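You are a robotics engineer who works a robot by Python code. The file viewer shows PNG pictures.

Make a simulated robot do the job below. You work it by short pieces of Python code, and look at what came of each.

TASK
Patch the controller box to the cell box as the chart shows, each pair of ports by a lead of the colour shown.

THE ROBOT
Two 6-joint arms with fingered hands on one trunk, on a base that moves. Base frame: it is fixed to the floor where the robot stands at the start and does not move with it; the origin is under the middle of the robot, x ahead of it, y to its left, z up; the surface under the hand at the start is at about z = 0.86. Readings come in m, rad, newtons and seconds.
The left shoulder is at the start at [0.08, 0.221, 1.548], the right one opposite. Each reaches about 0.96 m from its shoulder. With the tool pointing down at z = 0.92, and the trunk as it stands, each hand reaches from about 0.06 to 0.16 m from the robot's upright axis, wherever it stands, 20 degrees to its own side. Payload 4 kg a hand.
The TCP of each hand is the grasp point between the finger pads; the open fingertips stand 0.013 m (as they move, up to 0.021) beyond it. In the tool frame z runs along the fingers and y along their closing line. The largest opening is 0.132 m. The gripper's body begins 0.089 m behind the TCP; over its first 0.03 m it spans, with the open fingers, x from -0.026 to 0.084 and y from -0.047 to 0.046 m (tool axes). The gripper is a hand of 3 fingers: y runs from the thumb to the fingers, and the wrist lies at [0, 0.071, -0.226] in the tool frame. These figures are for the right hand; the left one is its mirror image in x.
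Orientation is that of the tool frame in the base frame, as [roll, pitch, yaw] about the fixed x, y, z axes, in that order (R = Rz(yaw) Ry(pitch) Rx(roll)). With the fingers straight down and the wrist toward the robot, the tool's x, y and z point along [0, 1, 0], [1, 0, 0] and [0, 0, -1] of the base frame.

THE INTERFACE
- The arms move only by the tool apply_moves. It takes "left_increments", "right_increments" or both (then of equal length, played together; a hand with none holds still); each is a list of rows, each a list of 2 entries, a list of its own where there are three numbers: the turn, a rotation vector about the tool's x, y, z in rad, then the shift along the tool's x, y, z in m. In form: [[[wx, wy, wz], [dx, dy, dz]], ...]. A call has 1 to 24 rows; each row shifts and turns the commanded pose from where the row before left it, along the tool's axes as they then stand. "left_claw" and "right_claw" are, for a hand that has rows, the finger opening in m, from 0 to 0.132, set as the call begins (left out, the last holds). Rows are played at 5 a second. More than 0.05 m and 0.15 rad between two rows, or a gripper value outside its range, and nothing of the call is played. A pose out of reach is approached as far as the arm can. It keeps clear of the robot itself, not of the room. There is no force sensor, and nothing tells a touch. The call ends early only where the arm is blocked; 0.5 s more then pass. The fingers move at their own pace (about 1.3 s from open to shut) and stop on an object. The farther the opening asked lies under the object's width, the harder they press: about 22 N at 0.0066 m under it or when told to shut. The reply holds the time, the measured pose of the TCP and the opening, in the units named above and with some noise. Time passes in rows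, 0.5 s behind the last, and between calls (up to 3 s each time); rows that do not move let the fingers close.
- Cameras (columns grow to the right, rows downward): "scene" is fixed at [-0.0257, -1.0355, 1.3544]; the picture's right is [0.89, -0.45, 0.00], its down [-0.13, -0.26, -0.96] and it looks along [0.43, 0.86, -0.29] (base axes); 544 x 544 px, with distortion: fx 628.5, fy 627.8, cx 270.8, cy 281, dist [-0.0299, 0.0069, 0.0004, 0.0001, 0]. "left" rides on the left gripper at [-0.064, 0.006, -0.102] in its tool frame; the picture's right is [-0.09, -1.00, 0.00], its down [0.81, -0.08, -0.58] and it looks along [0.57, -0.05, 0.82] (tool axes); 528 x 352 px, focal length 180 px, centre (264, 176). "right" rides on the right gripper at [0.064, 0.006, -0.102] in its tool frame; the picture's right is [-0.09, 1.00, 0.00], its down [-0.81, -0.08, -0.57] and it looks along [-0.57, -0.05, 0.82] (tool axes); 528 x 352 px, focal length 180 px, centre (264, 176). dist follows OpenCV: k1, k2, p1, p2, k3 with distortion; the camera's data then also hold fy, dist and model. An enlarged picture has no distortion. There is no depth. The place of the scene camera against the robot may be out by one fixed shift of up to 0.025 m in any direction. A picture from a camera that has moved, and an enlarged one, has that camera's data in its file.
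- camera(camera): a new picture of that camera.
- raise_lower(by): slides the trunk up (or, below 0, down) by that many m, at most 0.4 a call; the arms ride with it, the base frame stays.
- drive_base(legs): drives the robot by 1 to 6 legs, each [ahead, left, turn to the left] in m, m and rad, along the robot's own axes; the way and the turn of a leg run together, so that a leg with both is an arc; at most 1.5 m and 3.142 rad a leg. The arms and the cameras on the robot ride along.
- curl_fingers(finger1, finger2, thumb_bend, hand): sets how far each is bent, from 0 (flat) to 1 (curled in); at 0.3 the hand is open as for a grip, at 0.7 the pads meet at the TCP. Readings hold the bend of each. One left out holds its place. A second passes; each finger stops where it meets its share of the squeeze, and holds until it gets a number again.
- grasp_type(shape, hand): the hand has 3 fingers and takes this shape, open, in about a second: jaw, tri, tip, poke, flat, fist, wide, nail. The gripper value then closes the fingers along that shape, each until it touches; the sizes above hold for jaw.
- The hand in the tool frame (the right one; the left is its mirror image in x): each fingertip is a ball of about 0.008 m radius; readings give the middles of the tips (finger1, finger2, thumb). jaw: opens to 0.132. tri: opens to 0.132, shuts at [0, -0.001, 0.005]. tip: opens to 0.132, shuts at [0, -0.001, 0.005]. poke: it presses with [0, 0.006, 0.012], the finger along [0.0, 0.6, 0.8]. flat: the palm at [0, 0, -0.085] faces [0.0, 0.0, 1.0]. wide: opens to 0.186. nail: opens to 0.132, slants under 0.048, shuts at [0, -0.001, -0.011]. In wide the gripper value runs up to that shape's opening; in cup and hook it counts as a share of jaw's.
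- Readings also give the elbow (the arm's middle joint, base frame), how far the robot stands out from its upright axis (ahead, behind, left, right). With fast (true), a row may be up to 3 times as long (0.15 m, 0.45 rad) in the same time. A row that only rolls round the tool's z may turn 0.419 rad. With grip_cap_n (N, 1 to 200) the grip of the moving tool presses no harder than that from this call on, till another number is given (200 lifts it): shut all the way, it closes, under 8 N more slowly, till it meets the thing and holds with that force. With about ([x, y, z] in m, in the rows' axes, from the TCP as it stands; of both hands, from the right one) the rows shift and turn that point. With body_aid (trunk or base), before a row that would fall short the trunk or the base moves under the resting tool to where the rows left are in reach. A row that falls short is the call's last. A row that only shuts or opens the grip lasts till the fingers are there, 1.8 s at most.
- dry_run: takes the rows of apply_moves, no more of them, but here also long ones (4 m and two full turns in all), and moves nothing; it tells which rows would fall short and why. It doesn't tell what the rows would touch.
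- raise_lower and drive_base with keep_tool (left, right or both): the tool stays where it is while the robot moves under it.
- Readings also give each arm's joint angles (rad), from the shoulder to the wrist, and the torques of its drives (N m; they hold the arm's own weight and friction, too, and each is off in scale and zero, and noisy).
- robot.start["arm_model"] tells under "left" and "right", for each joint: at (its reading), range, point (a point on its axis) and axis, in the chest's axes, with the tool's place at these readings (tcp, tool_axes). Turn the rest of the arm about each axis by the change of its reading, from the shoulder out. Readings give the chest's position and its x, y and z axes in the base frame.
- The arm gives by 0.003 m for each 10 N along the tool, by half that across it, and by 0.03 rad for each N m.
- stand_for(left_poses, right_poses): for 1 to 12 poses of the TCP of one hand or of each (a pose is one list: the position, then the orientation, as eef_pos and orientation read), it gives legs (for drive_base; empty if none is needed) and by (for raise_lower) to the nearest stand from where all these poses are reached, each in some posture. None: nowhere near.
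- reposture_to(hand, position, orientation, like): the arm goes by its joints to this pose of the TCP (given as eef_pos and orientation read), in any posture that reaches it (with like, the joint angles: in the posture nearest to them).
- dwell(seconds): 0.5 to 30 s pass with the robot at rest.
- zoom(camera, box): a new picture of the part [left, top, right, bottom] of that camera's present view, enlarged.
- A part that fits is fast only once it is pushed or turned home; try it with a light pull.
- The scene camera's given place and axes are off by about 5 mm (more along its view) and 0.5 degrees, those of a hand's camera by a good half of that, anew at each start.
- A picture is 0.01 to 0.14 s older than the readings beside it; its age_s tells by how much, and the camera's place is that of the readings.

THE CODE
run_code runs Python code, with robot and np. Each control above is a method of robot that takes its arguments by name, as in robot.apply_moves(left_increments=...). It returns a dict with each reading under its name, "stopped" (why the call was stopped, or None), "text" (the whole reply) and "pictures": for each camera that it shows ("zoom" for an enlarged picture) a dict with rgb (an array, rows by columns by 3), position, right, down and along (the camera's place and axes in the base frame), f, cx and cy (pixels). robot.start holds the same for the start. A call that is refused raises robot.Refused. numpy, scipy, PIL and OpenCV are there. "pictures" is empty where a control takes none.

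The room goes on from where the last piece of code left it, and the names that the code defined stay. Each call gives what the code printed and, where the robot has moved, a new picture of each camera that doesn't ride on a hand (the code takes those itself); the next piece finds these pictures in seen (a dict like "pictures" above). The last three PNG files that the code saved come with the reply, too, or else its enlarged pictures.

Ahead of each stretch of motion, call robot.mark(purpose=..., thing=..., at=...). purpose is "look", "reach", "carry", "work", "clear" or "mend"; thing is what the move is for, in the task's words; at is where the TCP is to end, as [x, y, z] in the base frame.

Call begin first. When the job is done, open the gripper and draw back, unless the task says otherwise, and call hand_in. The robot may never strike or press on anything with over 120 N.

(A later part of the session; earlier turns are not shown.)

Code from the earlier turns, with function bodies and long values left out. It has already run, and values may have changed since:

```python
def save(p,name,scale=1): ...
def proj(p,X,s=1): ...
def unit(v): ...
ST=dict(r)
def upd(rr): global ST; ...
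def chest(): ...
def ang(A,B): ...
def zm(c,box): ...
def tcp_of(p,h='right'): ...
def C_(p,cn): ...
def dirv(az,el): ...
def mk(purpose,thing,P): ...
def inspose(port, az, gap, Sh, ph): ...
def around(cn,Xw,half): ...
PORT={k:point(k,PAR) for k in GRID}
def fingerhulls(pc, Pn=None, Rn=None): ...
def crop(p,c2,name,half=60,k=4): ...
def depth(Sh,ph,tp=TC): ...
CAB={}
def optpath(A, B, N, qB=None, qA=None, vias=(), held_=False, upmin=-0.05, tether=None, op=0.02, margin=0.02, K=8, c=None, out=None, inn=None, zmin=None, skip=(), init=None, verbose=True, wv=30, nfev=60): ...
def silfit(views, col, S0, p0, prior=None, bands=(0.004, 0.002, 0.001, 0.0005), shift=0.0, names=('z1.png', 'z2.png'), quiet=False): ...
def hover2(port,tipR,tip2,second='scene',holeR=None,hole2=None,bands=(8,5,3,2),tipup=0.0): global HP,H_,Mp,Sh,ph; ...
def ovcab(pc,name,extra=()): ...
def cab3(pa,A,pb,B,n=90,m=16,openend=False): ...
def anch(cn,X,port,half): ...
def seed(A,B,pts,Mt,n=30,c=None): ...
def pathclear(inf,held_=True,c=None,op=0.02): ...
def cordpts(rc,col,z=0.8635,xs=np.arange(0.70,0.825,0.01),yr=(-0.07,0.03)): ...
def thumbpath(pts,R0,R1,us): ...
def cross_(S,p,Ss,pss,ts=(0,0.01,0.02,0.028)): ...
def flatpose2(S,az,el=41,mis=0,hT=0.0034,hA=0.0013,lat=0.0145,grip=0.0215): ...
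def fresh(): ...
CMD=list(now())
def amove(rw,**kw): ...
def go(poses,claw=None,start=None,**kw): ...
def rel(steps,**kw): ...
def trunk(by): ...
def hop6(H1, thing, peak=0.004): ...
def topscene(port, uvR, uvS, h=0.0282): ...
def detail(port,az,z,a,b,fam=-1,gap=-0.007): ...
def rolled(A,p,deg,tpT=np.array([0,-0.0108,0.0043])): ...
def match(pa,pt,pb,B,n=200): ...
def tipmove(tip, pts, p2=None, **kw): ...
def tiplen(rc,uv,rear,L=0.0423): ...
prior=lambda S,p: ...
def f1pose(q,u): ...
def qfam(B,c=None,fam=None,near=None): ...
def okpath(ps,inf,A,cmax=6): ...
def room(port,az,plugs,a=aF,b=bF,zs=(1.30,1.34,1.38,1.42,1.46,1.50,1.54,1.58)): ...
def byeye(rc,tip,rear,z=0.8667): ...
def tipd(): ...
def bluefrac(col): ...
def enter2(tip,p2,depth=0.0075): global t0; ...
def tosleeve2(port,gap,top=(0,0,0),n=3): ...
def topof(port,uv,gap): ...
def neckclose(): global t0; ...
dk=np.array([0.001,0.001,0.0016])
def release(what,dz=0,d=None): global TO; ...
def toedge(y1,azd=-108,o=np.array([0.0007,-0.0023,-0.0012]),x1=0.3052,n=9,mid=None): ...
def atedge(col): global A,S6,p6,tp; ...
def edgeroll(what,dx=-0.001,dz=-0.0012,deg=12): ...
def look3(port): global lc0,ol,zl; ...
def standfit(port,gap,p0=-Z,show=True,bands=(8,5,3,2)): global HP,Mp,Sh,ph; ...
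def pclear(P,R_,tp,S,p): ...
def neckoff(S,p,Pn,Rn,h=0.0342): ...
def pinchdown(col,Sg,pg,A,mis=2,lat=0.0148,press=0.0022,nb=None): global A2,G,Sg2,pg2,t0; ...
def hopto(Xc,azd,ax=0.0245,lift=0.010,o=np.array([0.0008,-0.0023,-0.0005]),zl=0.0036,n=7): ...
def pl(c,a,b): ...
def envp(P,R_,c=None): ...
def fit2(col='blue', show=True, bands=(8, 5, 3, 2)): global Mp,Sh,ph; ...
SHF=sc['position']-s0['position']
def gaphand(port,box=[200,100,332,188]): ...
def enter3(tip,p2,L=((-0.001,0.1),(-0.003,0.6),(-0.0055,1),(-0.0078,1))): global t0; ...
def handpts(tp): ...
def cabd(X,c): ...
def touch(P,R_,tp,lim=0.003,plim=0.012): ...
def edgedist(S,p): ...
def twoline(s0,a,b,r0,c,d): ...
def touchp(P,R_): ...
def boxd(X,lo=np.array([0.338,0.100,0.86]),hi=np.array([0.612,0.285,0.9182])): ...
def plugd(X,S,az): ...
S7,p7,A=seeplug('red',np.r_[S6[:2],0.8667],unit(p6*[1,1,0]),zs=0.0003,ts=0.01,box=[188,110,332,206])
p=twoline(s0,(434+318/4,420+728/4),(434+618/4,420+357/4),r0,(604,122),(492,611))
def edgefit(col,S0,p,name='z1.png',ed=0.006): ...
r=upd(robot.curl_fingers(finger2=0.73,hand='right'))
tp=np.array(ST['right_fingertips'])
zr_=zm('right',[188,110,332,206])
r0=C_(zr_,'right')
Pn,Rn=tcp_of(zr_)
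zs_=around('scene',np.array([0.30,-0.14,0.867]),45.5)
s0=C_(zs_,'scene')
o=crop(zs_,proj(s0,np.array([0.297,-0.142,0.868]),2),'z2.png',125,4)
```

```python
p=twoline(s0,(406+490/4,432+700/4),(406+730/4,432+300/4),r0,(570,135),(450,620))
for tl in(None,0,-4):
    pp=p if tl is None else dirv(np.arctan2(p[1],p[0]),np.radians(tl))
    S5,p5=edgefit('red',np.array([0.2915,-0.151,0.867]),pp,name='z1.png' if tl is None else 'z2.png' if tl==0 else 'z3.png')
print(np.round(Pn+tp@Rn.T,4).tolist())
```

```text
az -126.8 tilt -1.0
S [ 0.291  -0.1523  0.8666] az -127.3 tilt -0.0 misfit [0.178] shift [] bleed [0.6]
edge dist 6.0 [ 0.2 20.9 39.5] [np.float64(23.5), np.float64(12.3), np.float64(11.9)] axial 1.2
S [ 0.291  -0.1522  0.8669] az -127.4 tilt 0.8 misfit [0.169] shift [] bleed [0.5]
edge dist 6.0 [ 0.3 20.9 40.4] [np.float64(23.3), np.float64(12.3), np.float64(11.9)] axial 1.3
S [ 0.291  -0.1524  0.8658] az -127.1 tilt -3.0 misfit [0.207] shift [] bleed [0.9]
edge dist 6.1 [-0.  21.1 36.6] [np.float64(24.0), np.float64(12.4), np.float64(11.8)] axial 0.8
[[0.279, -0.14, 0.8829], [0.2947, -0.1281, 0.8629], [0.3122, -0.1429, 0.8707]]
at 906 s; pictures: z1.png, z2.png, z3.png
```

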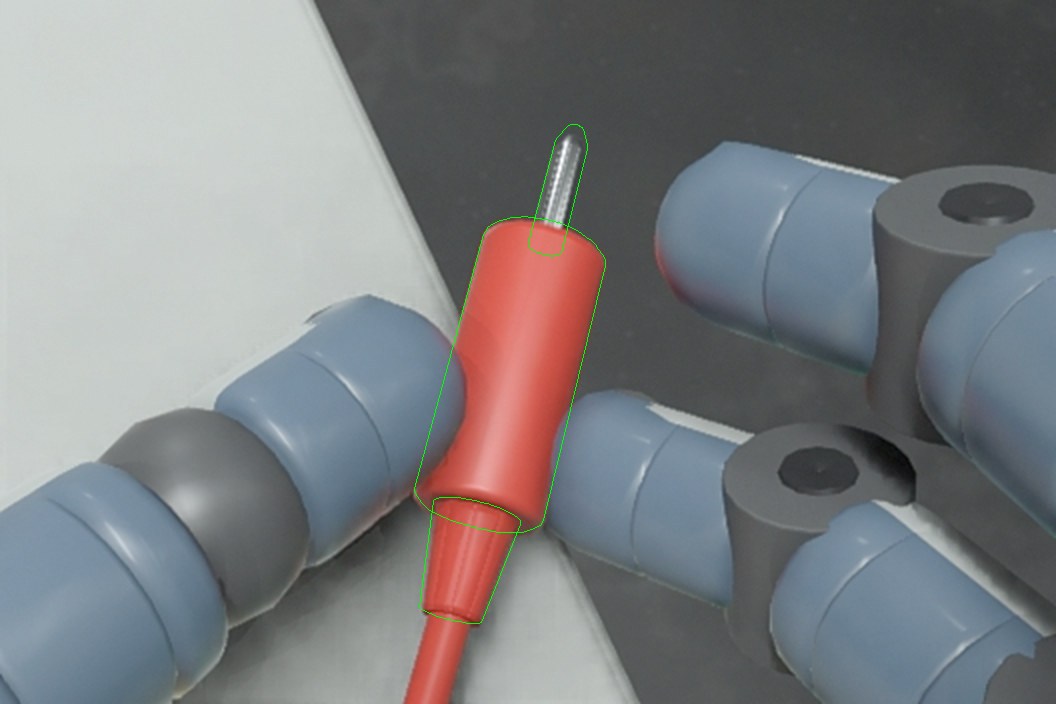

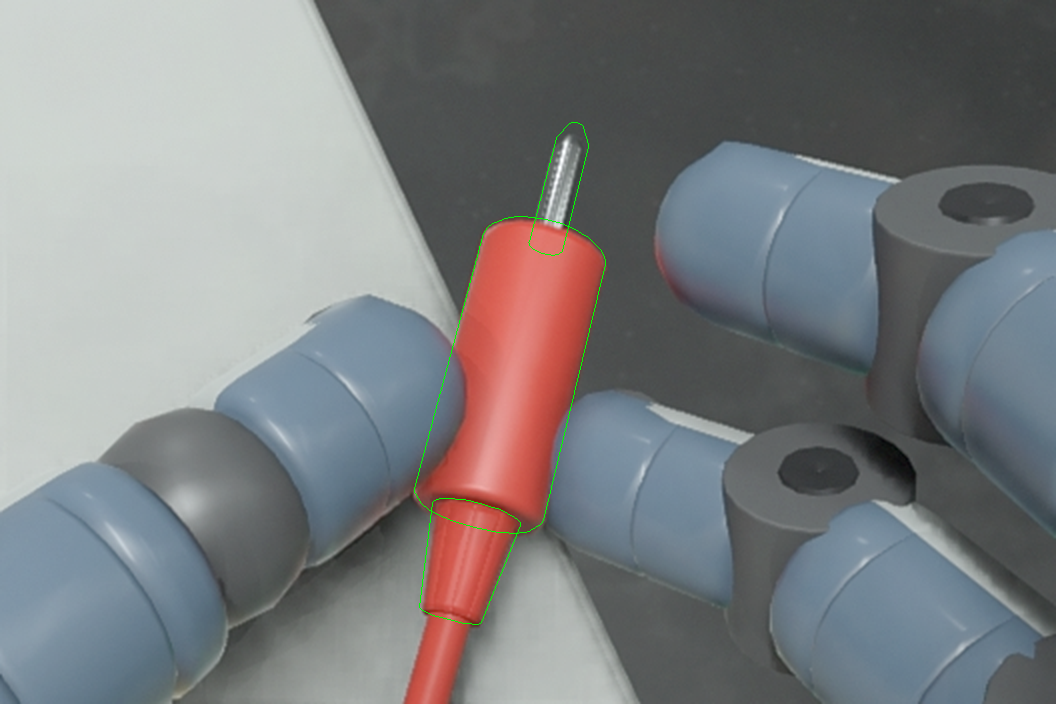

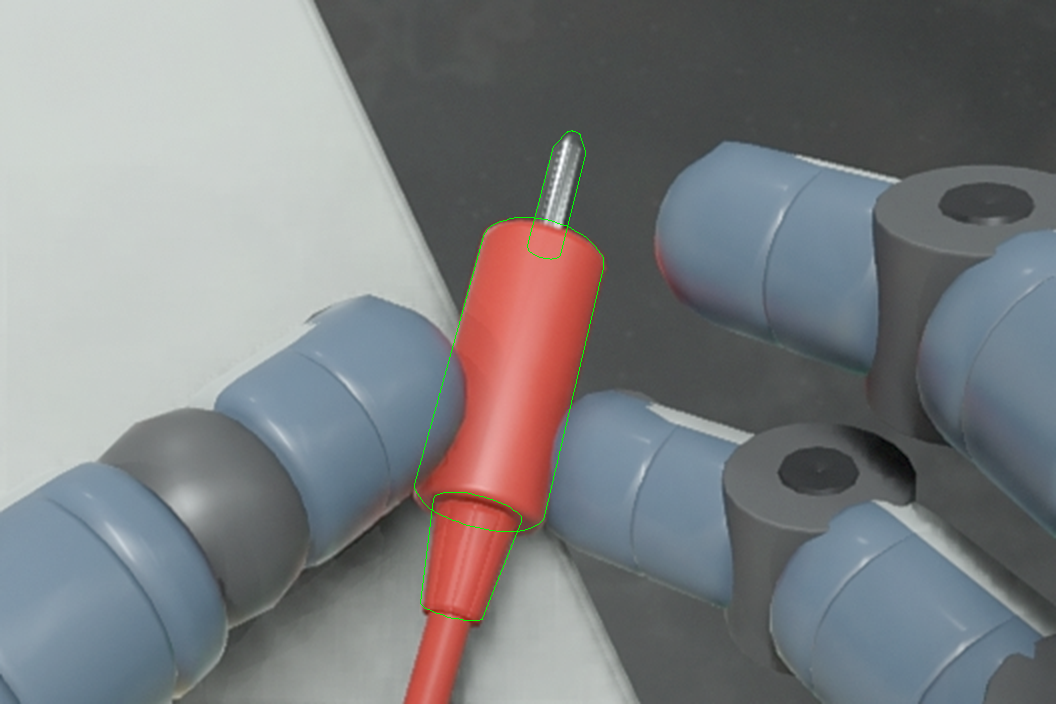

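```python
S5,p5=edgefit('red',np.array([0.2915,-0.151,0.867]),p);Sh,ph=Rn.T@(S5-Pn),Rn.T@p5;Mp=Sh+ph*((((tp[1]+tp[2])/2)-Sh)@ph);AG=(Pn,Rn)
sct=anch('scene',PORT['OUT 3']+[0.0,-0.02,0.07],'TABLE',70);lct=anch('left',PORT['FAN']+[0.03,0.03,0.02],'FAN',72);save(lct,'z3.png',2);ovcab(lct,'z1.png');ovcab(sct,'z2.png')
```

```text
S [ 0.291  -0.1523  0.8666] az -127.3 tilt -0.0 misfit [0.178] shift [] bleed [0.6]
edge dist 6.0 [ 0.2 20.9 39.5] [np.float64(23.5), np.float64(12.3), np.float64(11.9)] axial 1.2
scene ring 0.82
left ring 1.0
at 906 s; pictures: z3.png, z1.png, z2.png
```

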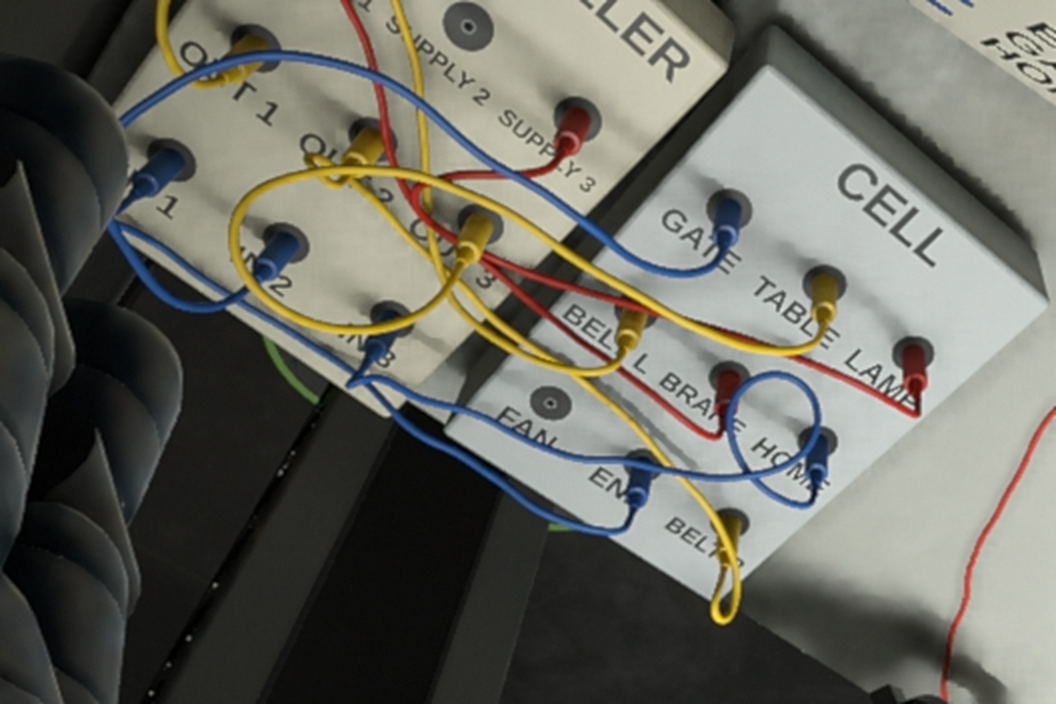

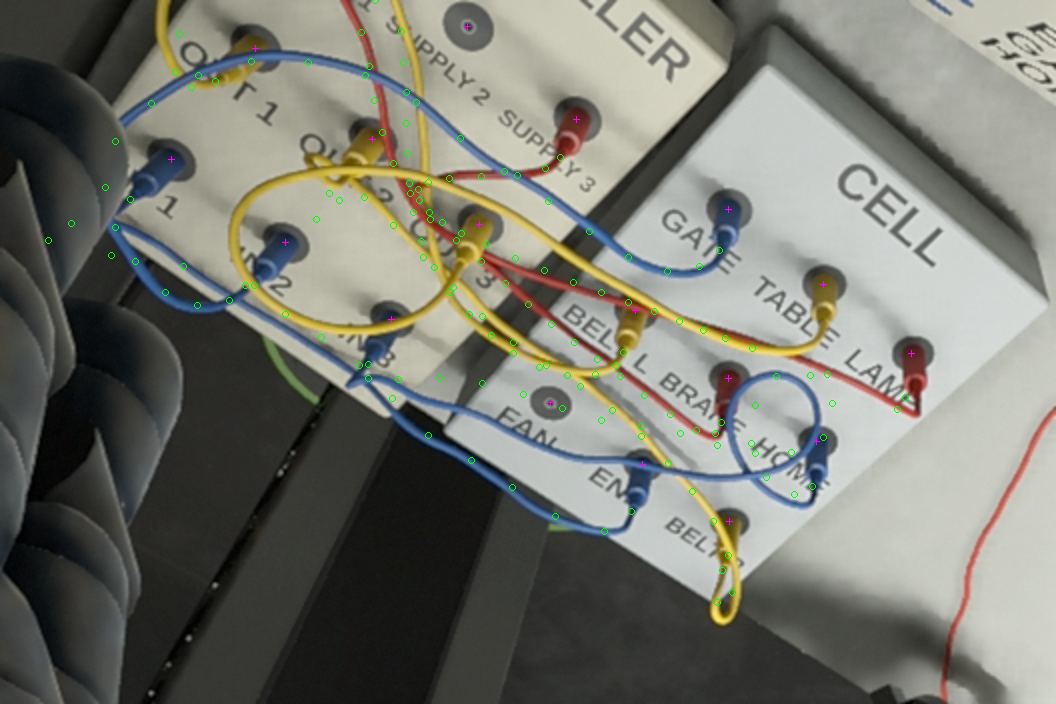

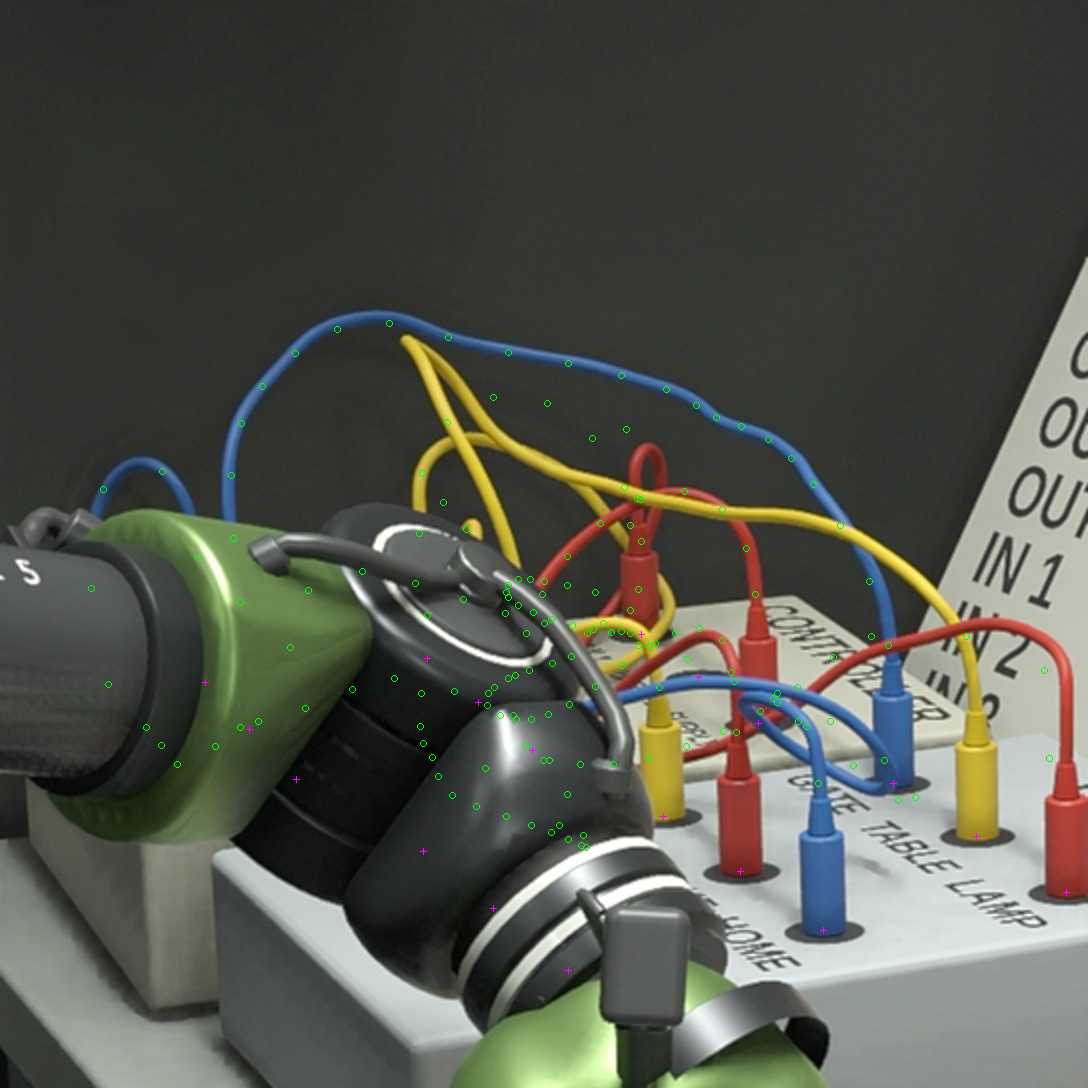

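```python
cb3=cab3(sct,[(290,660),(278,610),(285,585),(300,578),(316,590),(320,630),(335,672),(370,700),(430,710),(490,712),(550,712),(610,697),(670,683),(730,683),(790,690),(840,712),(875,745),(892,780),(875,790),(840,780),(790,755),(755,725),(745,703),(765,700),(795,725),(818,760),(821,800)],lct,[(368,362),(355,380),(352,384),(365,379),(395,385),(425,400),(460,410),(500,425),(540,450),(580,460),(630,462),(680,473),(730,477),(775,470),(805,450),(818,420),(808,390),(780,374),(750,385),(732,415),(735,450),(755,482),(785,500),(806,503),(816,485)],n=130,m=30)
cy2=cab3(sct,[(976,712),(970,650),(945,595),(890,548),(830,523),(770,515),(700,510),(640,497),(590,482),(530,457),(480,415),(445,368),(418,343),(406,340),(418,360),(435,390),(470,455),(505,530),(523,600),(527,635)],lct,[(824,322),(815,343),(780,352),(730,343),(680,322),(620,283),(560,240),(500,202),(440,180),(380,171),(320,171),(270,181),(240,205),(233,240),(245,280),(280,312),(330,329),(390,326),(435,303),(464,265)],n=130,m=26)
CAB['b3']=cb3;CAB['y2']=cy2;F=PORT['FAN']
for k,c in CAB.items():
    c=np.array(c);d=np.linalg.norm((c-F)[:,:2],axis=1)
    if d.min()<0.07: print(k,np.round((c[d<0.075]-F)*1e3).astype(int).tolist())
print(np.round(cy2,3).tolist())
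for az in(-195,-180,-165,-150,-135,-120,-105):
    print('lean',az);detail('FAN',az,1.54,Sh,ph,fam=-1)
    for g in(0.05,0.035,0.02,0.005,-0.008): print('    ',g,touchp(*inspose('FAN',az,g,Sh,ph)))
```

```text
miss 0.6 mm, length 0.405
miss 0.7 mm, length 0.429
blue1 [[0, -60, 41], [-5, -49, 61], [-14, -26, 60], [-20, -3, 52], [-27, 19, 41], [-34, 42, 33], [-33, 66, 25]]
yel6 [[74, 0, 40], [74, 2, 52], [69, 9, 61], [62, 19, 65], [57, 31, 65], [55, 43, 64]]
y5 [[22, -63, 18], [24, -44, 14], [25, -24, 11], [24, -4, 8], [22, 16, 6], [21, 36, 4], [23, 55, 5]]
r4 [[73, -16, 60], [70, -3, 53], [66, 9, 45], [61, 20, 36], [57, 32, 29], [55, 45, 22]]
b3 [[-6, 69, 50], [-7, 56, 45], [-6, 43, 41], [-3, 29, 39], [0, 16, 40], [3, 2, 42], [8, -11, 44], [16, -22, 45], [25, -33, 47], [34, -43, 50], [43, -52, 55]]
[[0.544, 0.193, 0.958], [0.543, 0.197, 0.975], [0.539, 0.207, 0.988], [0.534, 0.221, 0.996], [0.528, 0.237, 1.0], [0.525, 0.254, 1.0], [0.522, 0.271, 0.999], [0.52, 0.287, 0.997], [0.518, 0.304, 0.994], [0.516, 0.321, 0.991], [0.513, 0.338, 0.989], [0.509, 0.354, 0.988], [0.502, 0.37, 0.989], [0.494, 0.385, 0.991], [0.485, 0.399, 0.996], [0.476, 0.411, 1.004], [0.467, 0.418, 1.017], [0.457, 0.415, 1.029], [0.447, 0.403, 1.036], [0.442, 0.386, 1.036], [0.442, 0.37, 1.03], [0.444, 0.357, 1.02], [0.448, 0.346, 1.007], [0.452, 0.339, 0.992], [0.456, 0.336, 0.975], [0.458, 0.335, 0.958]]
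lean -195
-195 -0.04 [-1.18, 0.2, 0.0, 1.23, -1.01, -2.05, -0.49] {'blue1': [(0, 3), (3, 5), (-2, 11), (-2, 13)], 'b3': [(-6, 12)]}
     0.05 {}
     0.035 {'b3': {'plug1': 0}}
     0.02 {'blue1': {'f1.0': -1, 'f1.1': -1, 't.0': -3, 't.1': -1}, 'b3': {'plug3': -5}}
     0.005 {'blue1': {'f1.1': -7, 'f1.2': -4, 't.0': -3, 't.1': -11}, 'b3': {'f2.0': -7, 'f2.1': -7, 't.0': 2, 'plug5': -4}}
     -0.008 {'blue1': {'f1.1': -2, 'f1.2': -7, 't.1': -4}, 'b3': {'f2.0': -2, 'f2.1': -5, 'f2.2': -2, 'plug7': -2}}
lean -180
-180 0.15 [-1.2, 0.06, 0.0, 1.41, -1.1, -1.85, -0.65] {'blue1': [(-1, 5), (2, 11), (-1, 12), (0, 13)], 'b3': [(3, 12)]}
     0.05 {}
     0.035 {'blue1': {'f1.0': -2}, 'b3': {'plug1': 0}}
     0.02 {'blue1': {'f1.0': -9, 'f1.1': -6, 't.0': 0, 't.1': 1}, 'b3': {'plug3': -5}}
     0.005 {'blue1': {'f1.0': 1, 'f1.1': -4, 'f1.2': 3, 't.0': 1, 't.1': -8}, 'b3': {'f2.0': -9, 'f2.1': -1, 't.0': 0, 'plug5': -4}}
     -0.008 {'blue1': {'f2.1': -2, 'f2.2': -2, 't.1': -9, 't.2': 0}, 'b3': {'f2.0': 0, 'f2.1': 1, 'plug7': -2}}
lean -165
-165 0.4 [-1.18, -0.07, 0.0, 1.55, -1.14, -1.61, -0.79] {'blue1': [(-4, 5), (-10, 12), (2, 13)]}
     0.05 {}
     0.035 {'blue1': {'f1.0': -5}, 'b3': {'plug1': 0}}
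     0.02 {'blue1': {'f1.0': -5, 'f1.1': 1}, 'b3': {'t.0': 2, 'plug3': -5}}
     0.005 {'blue1': {'f2.0': 1, 'f2.1': -2, 't.1': -3}, 'b3': {'f2.0': -9, 't.0': -3, 'plug5': -4}}
     -0.008 {'blue1': {'f2.1': -9, 'f2.2': -4, 't.1': -9, 't.2': -5}, 'b3': {'f2.0': 2, 'plug7': -2}}
lean -150
-150 0.69 [-1.12, -0.18, 0.0, 1.67, -1.16, -1.31, -0.91] {'blue1': [(-6, 5), (-5, 12)], 'b3': [(0, 13)]}
     0.05 {}
     0.035 {'blue1': {'f1.0': -7}, 'b3': {'plug1': 0}}
     0.02 {'blue1': {'f1.0': 0}, 'b3': {'t.0': 1, 'plug3': -5}}
     0.005 {'blue1': {'f2.0': -5, 'f2.1': -9}, 'b3': {'f2.0': -5, 't.0': -6, 't.1': 2, 'plug5': -4}}
     -0.008 {'blue1': {'f2.0': 2, 'f2.1': -4, 't.1': -1, 't.2': -1}, 'b3': {'t.0': -1, 't.1': -2, 'plug7': -2}}
lean -135
-135 0.82 [-1.0, -0.27, 0.0, 1.75, -1.13, -0.97, -1.07] {'blue1': [(-3, 5), (1, 12)], 'b3': [(-6, 13)]}
     0.05 {}
     0.035 {'blue1': {'f1.0': -7}, 'b3': {'plug1': 0}}
     0.02 {'blue1': {'f2.0': 1}, 'b3': {'t.0': 0, 'plug3': -5}}
     0.005 {'blue1': {'f2.0': -9, 'f2.1': -7}, 'b3': {'f2.0': -2, 't.0': -10, 't.1': -1, 'plug5': -4}}
     -0.008 {'blue1': {'f2.0': 3, 'f2.1': 2}, 'b3': {'t.0': -4, 't.1': -8, 'plug7': -2}}
lean -120
-120 0.78 [-0.83, -0.32, 0.0, 1.78, -0.96, -0.59, -1.37] {'b3': [(-8, 13)]}
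     0.05 {'blue1': {'f1.0': 2}}
     0.035 {'blue1': {'f1.0': -7}, 'b3': {'plug1': 0}}
     0.02 {'blue1': {'f2.0': -2}, 'b3': {'t.0': 0, 'plug3': -5}}
     0.005 {'blue1': {'f2.0': -6, 'f2.1': -2}, 'b3': {'f2.0': 0, 't.0': -8, 't.1': -1, 'plug5': -4}}
     -0.008 {'b3': {'t.0': -4, 't.1': -8, 'plug7': -2}}
lean -105
-105 0.75 [-0.64, -0.32, 0.0, 1.78, -0.19, -0.32, -2.25] {'BELT R': (12, 8), 'y5': [(-8, 8)], 'b3': [(-2, 13)]}
     0.05 {'blue1': {'f1.0': 0}}
     0.035 {'blue1': {'f1.0': -6}, 'b3': {'plug1': 0}}
     0.02 {'blue1': {'f2.0': -4, 'f2.1': 3}, 'b3': {'t.0': 1, 'plug3': -5}}
     0.005 {'blue1': {'f2.0': -4, 'f2.1': 2}, 'b3': {'f2.0': 3, 't.0': -5, 'plug5': -4}}
     -0.008 {'y5': {'cam': -7}, 'b3': {'t.0': 0, 't.1': -1, 'plug7': -2}}
at 906 s; pictures: none, as the robot has not moved
```

```python
zz=around('scene',np.array([0.52,0.0,0.88]),150);scn=C_(zz,'scene');print(byeye(scn,(846,477),(790,492),0.865)[0]+dk)
A=tuple(CMD);cc=chest();B=inspose('FAN',-155,0.050,Sh,ph);B=(B[0]+[-0.008,0,0],B[1]);qB=qfam(B,cc,-1);print(qB,np.degrees(ang(A[1],B[1])),touchp(*B))
V=[[0.308,-0.135,0.97],[0.33,-0.09,1.065],[0.37,0.10,1.075],[0.387,0.235,1.06]]
Q0=seed(A,B,[(V[0],0.15),(V[1],0.6),(V[2],0.88),(V[3],1)],Mp,c=cc)
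ps,inf=optpath(A,B,24,held_=True,init=Q0,vias=V,wv=22,upmin=-0.05,out=((0.05,0,1),0.025),inn=((0,0.1,-1),0.025),margin=0.03,c=cc,qB=qB,K=9)
M=np.array([p+R_@Mp for p,R_ in ps]);print(np.round(M,3).tolist());pathclear(inf,c=cc);print(np.round(inf['Q'][::3],2));print(np.round([R_@ph for p,R_ in ps][::2],2).tolist());ok=okpath(ps,inf,A,8);print(ok)
```

```text
[0.7406 0.046  0.8666]
[-1.1672 -0.1712  0.      1.8281 -1.1421 -1.5092 -1.0168] 91.24927908349723 {}
{'cost': 1.03, 'pen': {'len': 0.13, 'rot': 0.14, 'q': 0.09, 'acc': 0.31, 'qacc': 0.22, 'via1': 0.02, 'via2': 0.04, 'via3': 0.04, 'up': 0.02}, 'clear': {'table': 0.038, 'plugs': 0.036, 'cables': 0.025}, 'wmax': 0.138, 'vmax': 0.035, 'upmin': -0.056, 'end': [0.037, -0.056]}
[[0.306, -0.136, 0.879], [0.307, -0.136, 0.907], [0.308, -0.134, 0.939], [0.312, -0.128, 0.968], [0.317, -0.118, 1.001], [0.32, -0.103, 1.033], [0.321, -0.087, 1.06], [0.319, -0.069, 1.079], [0.317, -0.051, 1.092], [0.314, -0.034, 1.098], [0.313, -0.018, 1.1], [0.315, -0.002, 1.099], [0.319, 0.014, 1.096], [0.325, 0.032, 1.092], [0.334, 0.054, 1.087], [0.345, 0.079, 1.082], [0.357, 0.107, 1.077], [0.368, 0.139, 1.071], [0.377, 0.172, 1.064], [0.383, 0.203, 1.058], [0.387, 0.228, 1.05], [0.388, 0.244, 1.035], [0.388, 0.251, 1.015], [0.388, 0.253, 1.003]]
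table [-1, 11, 38, 69, 98, 99, 99, 99, 99, 99, 99, 99, 99, 99, 99, 99, 99, 99, 99, 99, 99, 99, 99, 99, 99]
plugs [60, 63, 72, 86, 99, 99, 99, 99, 99, 99, 99, 99, 99, 99, 99, 99, 99, 79, 58, 50, 37, 36, 39, 37, 30]
cables [64, 66, 76, 90, 99, 99, 99, 99, 99, 99, 99, 99, 99, 99, 99, 99, 99, 83, 64, 58, 45, 36, 25, 12, 6]
[[-0.37 -0.25  0.    1.5  -0.99 -1.37 -2.53]
 [-0.4  -0.28  0.    1.72 -0.99 -1.51 -2.75]
 [-0.53 -0.3   0.    2.   -1.07 -1.68 -2.85]
 [-0.8  -0.34  0.    2.21 -1.19 -1.76 -2.74]
 [-1.1  -0.46  0.    2.27 -1.33 -1.69 -2.43]
 [-1.25 -0.5   0.    2.21 -1.46 -1.58 -1.99]
 [-1.22 -0.37  0.    2.07 -1.45 -1.52 -1.59]
 [-1.2  -0.22  0.    1.95 -1.29 -1.51 -1.27]
 [-1.17 -0.17  0.    1.83 -1.14 -1.51 -1.02]]
[[-0.6, -0.8, 0.02], [-0.56, -0.82, 0.08], [-0.55, -0.83, 0.07], [-0.52, -0.86, -0.01], [-0.42, -0.9, -0.13], [-0.25, -0.93, -0.26], [-0.05, -0.91, -0.4], [0.1, -0.82, -0.56], [0.17, -0.66, -0.74], [0.17, -0.43, -0.89], [0.11, -0.21, -0.97], [0.02, -0.03, -1.0]]
right 24 rows; far: [] min margin 0.15 max step 0.15 end q [-1.17 -0.17  0.    1.83 -1.14 -1.51 -1.02]
right clear {'table': (0.009, 0, 1), 'back': (0.499, 21, 2), 'left': (0.217, 23, 10), 'cell': (0.058, 23, 0), 'ctrl': (0.07, 23, 0), 'chart': (0.302, 23, 2)}
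every row is in reach
True
at 906 s; pictures: scene, 3764_zoom.png
```

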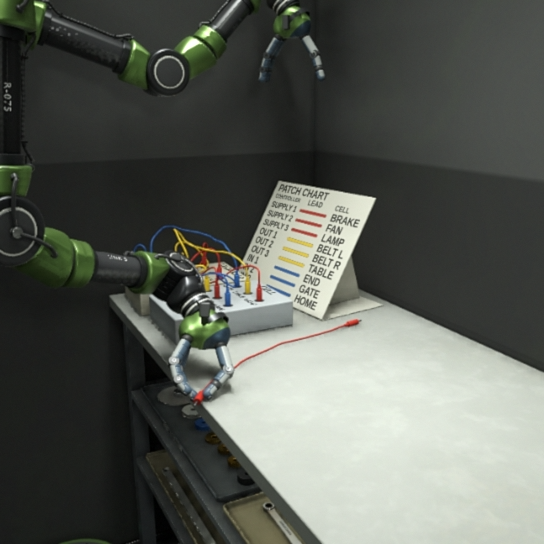

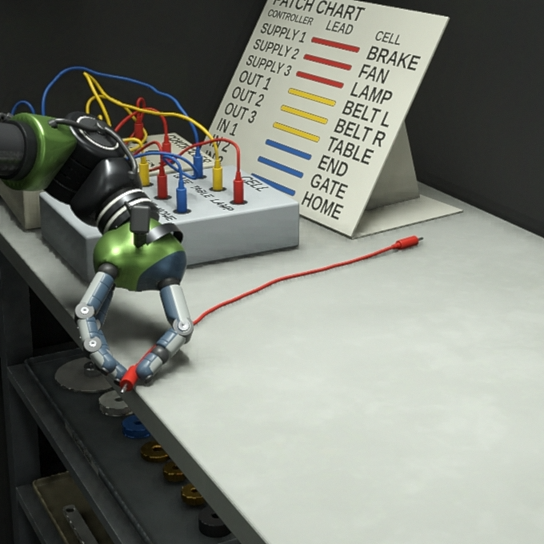

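```python
V=[[0.305,-0.142,0.97],[0.305,-0.14,1.105],[0.345,0.04,1.11],[0.387,0.235,1.06]]
Q0=seed(A,B,[(V[0],0.12),(V[1],0.45),(V[2],0.8),(V[3],1)],Mp,c=cc)
ps,inf=optpath(A,B,24,held_=True,init=Q0,vias=V,wv=25,upmin=-0.05,out=((0.0,-0.05,1),0.025),inn=((0,0.1,-1),0.025),margin=0.03,c=cc,qB=qB,K=9)
M=np.array([p+R_@Mp for p,R_ in ps]);print(np.round(M,3).tolist());pathclear(inf,c=cc);print(np.round([R_@ph for p,R_ in ps][::2],2).tolist())
if okpath(ps,inf,A,6):
    mk('carry','last red lead, first plug to FAN',B[0]);go(ps);print(ST['right_fingertips'],tipd())
```

```text
{'cost': 1.17, 'pen': {'len': 0.18, 'rot': 0.15, 'q': 0.09, 'acc': 0.41, 'qacc': 0.24, 'via1': 0.05, 'via3': 0.03}, 'clear': {'cables': 0.028}, 'wmax': 0.138, 'vmax': 0.044, 'upmin': -0.053, 'end': [0.067, -0.053]}
[[0.305, -0.137, 0.881], [0.305, -0.14, 0.914], [0.305, -0.142, 0.951], [0.306, -0.143, 0.984], [0.306, -0.142, 1.022], [0.304, -0.14, 1.059], [0.299, -0.133, 1.09], [0.294, -0.124, 1.113], [0.291, -0.113, 1.129], [0.288, -0.101, 1.138], [0.289, -0.088, 1.142], [0.294, -0.072, 1.142], [0.302, -0.051, 1.137], [0.312, -0.025, 1.13], [0.324, 0.006, 1.121], [0.337, 0.042, 1.111], [0.351, 0.081, 1.102], [0.364, 0.121, 1.091], [0.373, 0.161, 1.08], [0.38, 0.196, 1.069], [0.385, 0.224, 1.059], [0.387, 0.243, 1.04], [0.388, 0.251, 1.017], [0.388, 0.253, 1.003]]
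table [-1, 13, 44, 79, 99, 99, 99, 99, 99, 99, 99, 99, 99, 99, 99, 99, 99, 99, 99, 99, 99, 99, 99, 99, 99]
plugs [60, 65, 78, 98, 99, 99, 99, 99, 99, 99, 99, 99, 99, 99, 99, 99, 99, 99, 81, 63, 49, 42, 41, 38, 30]
cables [64, 68, 82, 99, 99, 99, 99, 99, 99, 99, 99, 99, 99, 99, 99, 99, 99, 99, 86, 70, 57, 43, 28, 13, 6]
[[-0.6, -0.8, 0.02], [-0.56, -0.83, 0.07], [-0.55, -0.83, 0.06], [-0.51, -0.86, -0.01], [-0.37, -0.92, -0.12], [-0.14, -0.96, -0.24], [0.04, -0.92, -0.4], [0.15, -0.79, -0.6], [0.19, -0.6, -0.78], [0.17, -0.37, -0.91], [0.11, -0.16, -0.98], [0.02, -0.02, -1.0]]
right 24 rows; far: [] min margin 0.18 max step 0.14 end q [-1.17 -0.17  0.    1.83 -1.14 -1.51 -1.02]
right clear {'table': (0.011, 0, 1), 'back': (0.5, 22, 2), 'left': (0.217, 23, 10), 'cell': (0.058, 23, 0), 'ctrl': (0.07, 23, 0), 'chart': (0.302, 23, 2)}
every row is in reach
t 911.7 err [-0.9 -1.  -0.7] to CMD [-0.9 -1.  -0.7] [-0.     0.002  0.003] cz 1.5393
[[0.0117, 0.0213, 0.0054], [-0.0124, 0.0114, 0.0042], [0.0, -0.0096, 0.0017]] 24.51550529766825
at 912 s; pictures: scene
```

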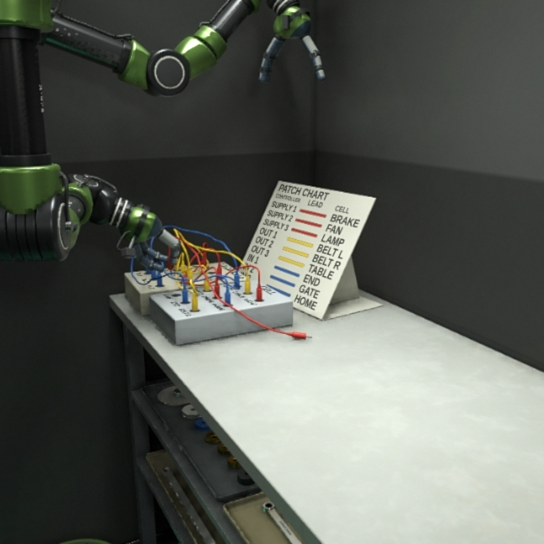

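```python
zr=zm('right',[200,80,344,176]);save(zr,'z1.png',2);z2_=around('scene',F+[0,0,0.045],45.5);o=crop(z2_,proj(C_(z2_,'scene'),F+[0,0,0.045],2),'z2.png',250,2);print(o);save(around('scene',np.array([0.50,0.10,0.95]),130),'z3.png',2)
```

```text
(294, 294)
at 912 s; pictures: z1.png, z2.png, z3.png
```

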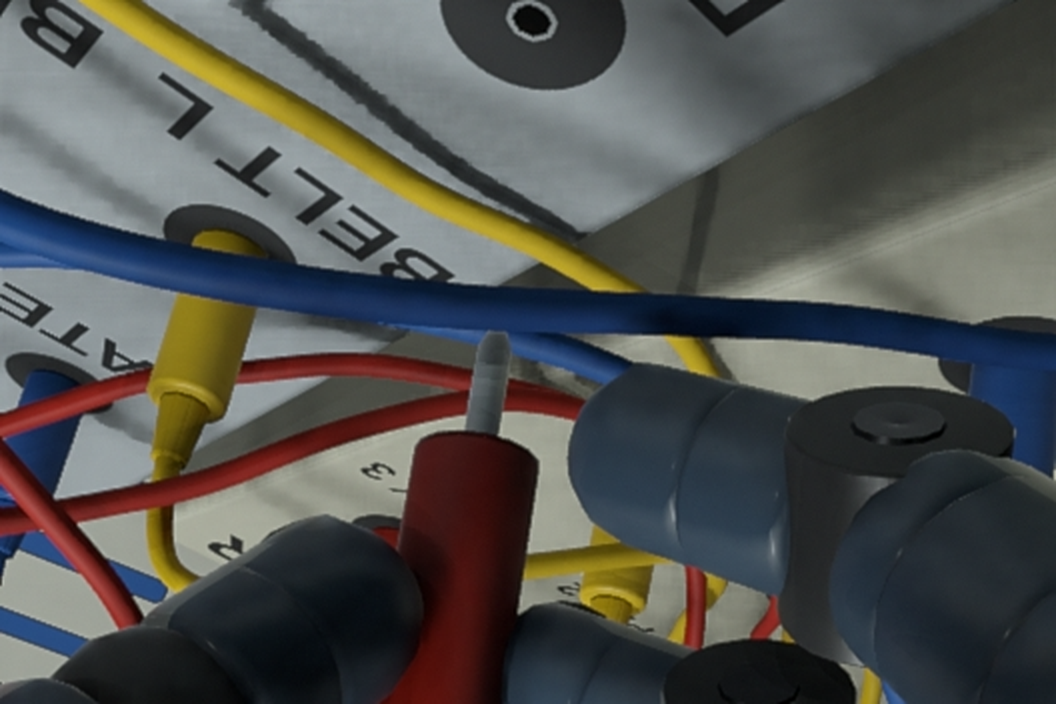

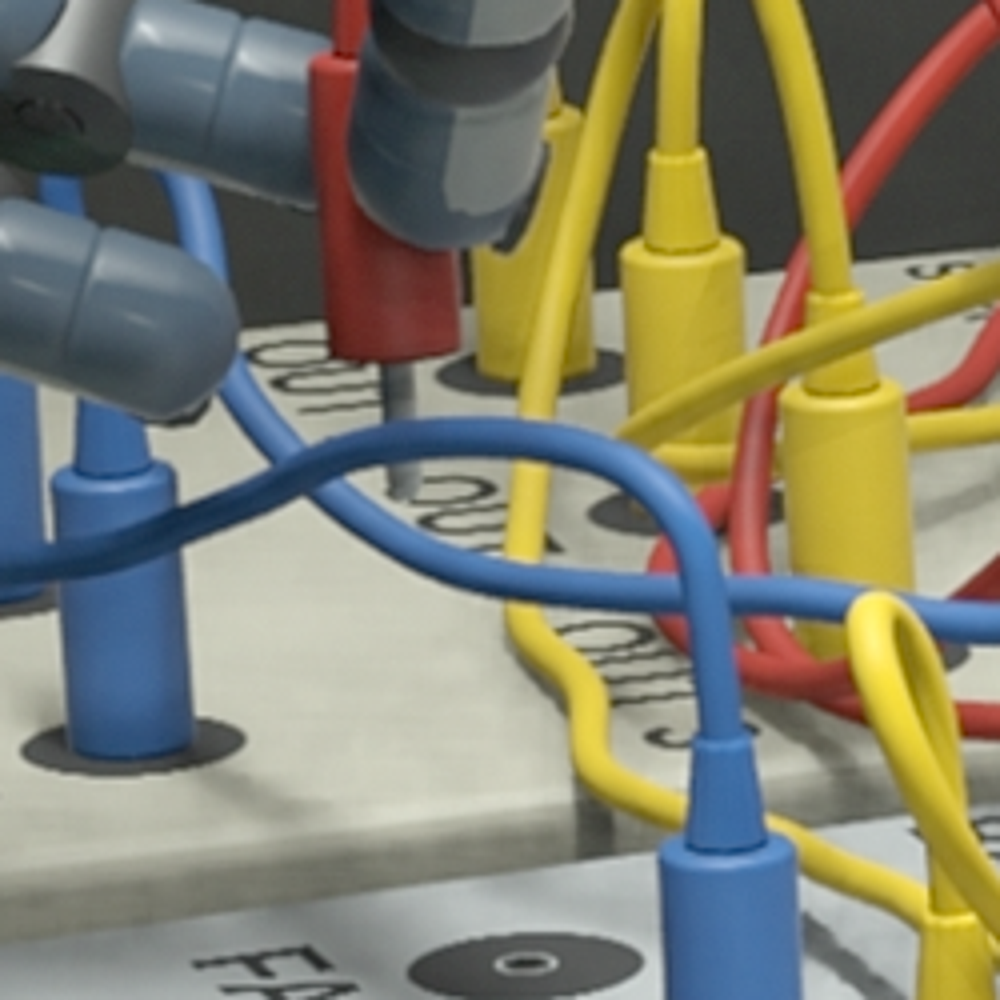

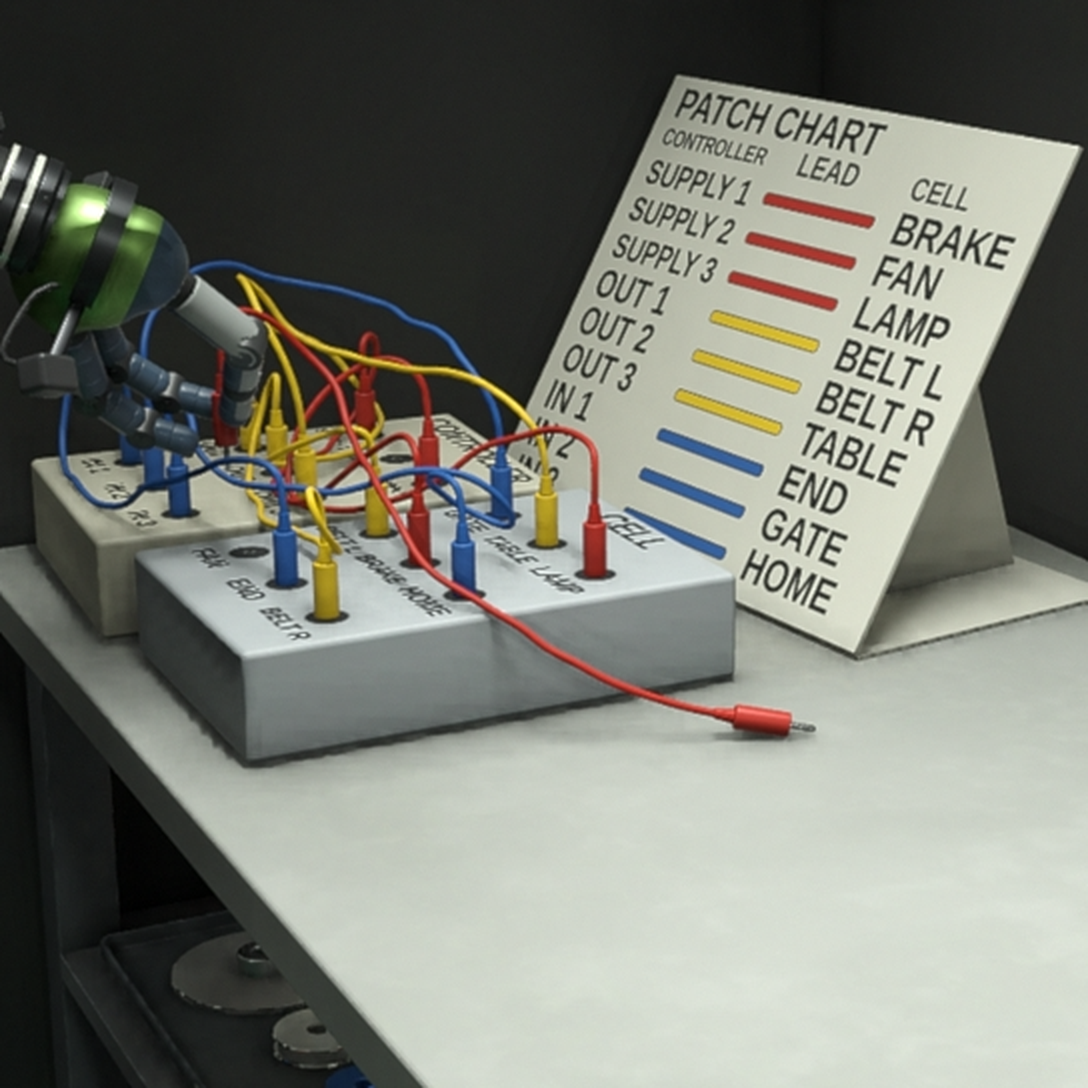

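```python
zr=zm('right',[194,76,350,180]);r_=C_(zr,'right');f_=lambda u,v:(((200+u/1056*144)-194)/156*1056,((80+v/704*96)-76)/104*704)
tip,p2=hover2('FAN',f_(495,331),(294+403/2,294+500/2),holeR=np.array(f_(532,21)),hole2=np.array([294+526/2,294+963/2]))
```

```text
ports ['FAN', 'BRAKE', 'HOME'] [-0.0003 -0.0009  0.0012  0.0001 -0.0003  0.0013] res 0.6
tip by eye [-9.7555 -0.3521 46.4348] 0.1
tip [-9.7461  0.0167 46.2489] p [-0.0097 -0.0426 -0.999 ] fit 0.41 [[12, 0, 34], [35, 6, 32]] d,grip,angle [-0.  20.9 41. ] finger 1 over shoulder -5.4
at 912 s; pictures: z1.png, z2.png
```

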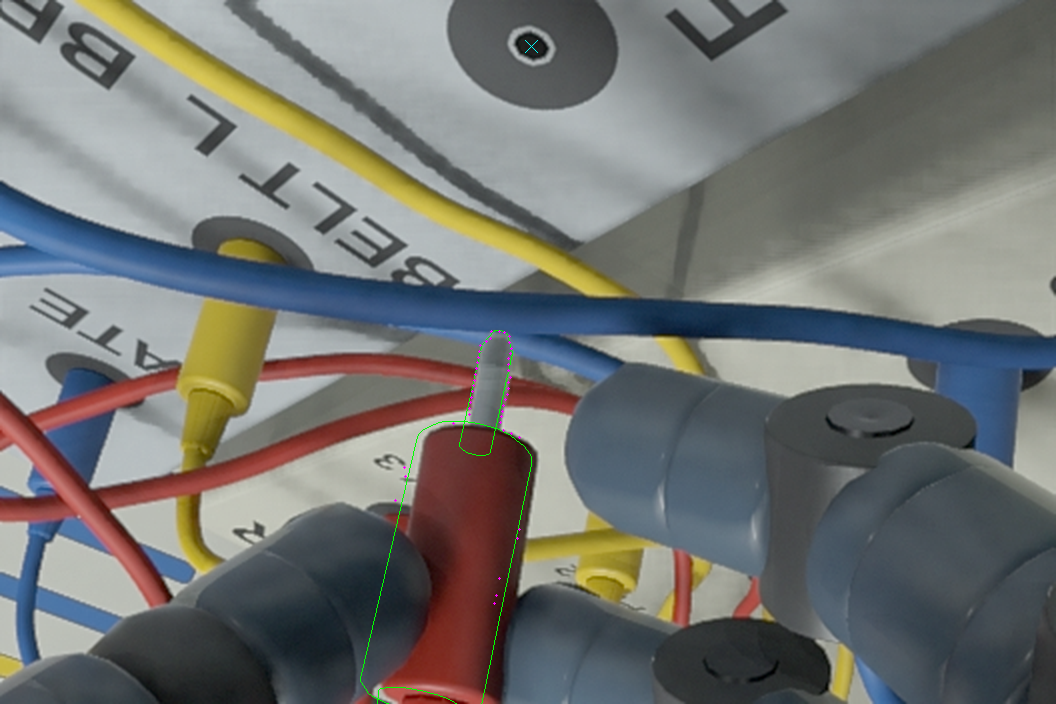

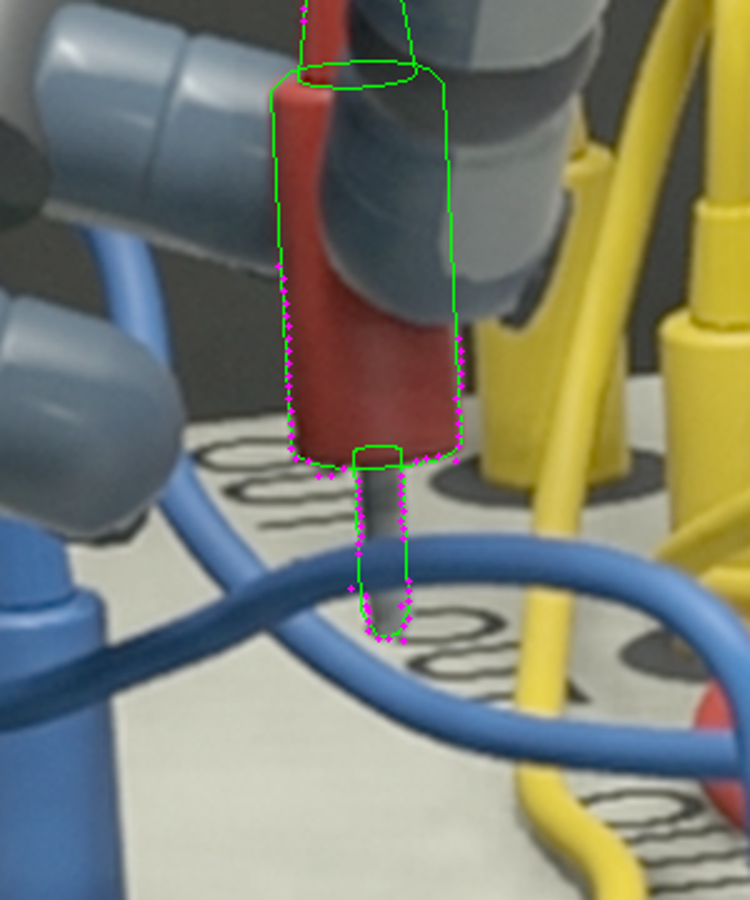

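```python
pts=np.array([(-9,0,42),(-8.4,0,33),(-8.2,0,23),(-7.5,0,14),(-5,0,7.5),(-1.5,0,4.2),(0,0,3.2)])/1e3
mk('work','plug into FAN',CMD[0]+pts[-1]-tip);t0=ST['right_joint torques'];tip=tipmove(tip,pts,unit(np.array([-0.005,-0.025,-1])));print(tipd())
```

```text
t 913.5 err [-0.6  2.  -0. ] to CMD [-0.6  2.  -0. ] [-0.002  0.006  0.001] cz 1.5393
[[0.0117, 0.0213, 0.0054], [-0.0124, 0.0114, 0.0042], [0.0, -0.0096, 0.0017]]
24.51550529766825
at 913 s; pictures: scene
```

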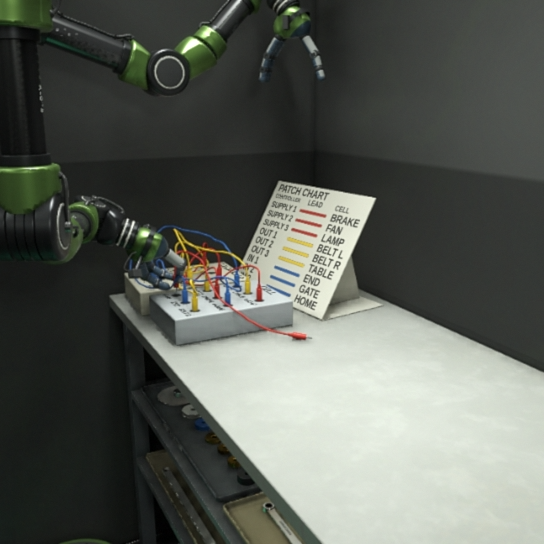

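```python
look3('FAN')
```

```text
crop origin (386, 410)
left origin (400, 212)
at 914 s; pictures: z1.png, z2.png, z3.png
```

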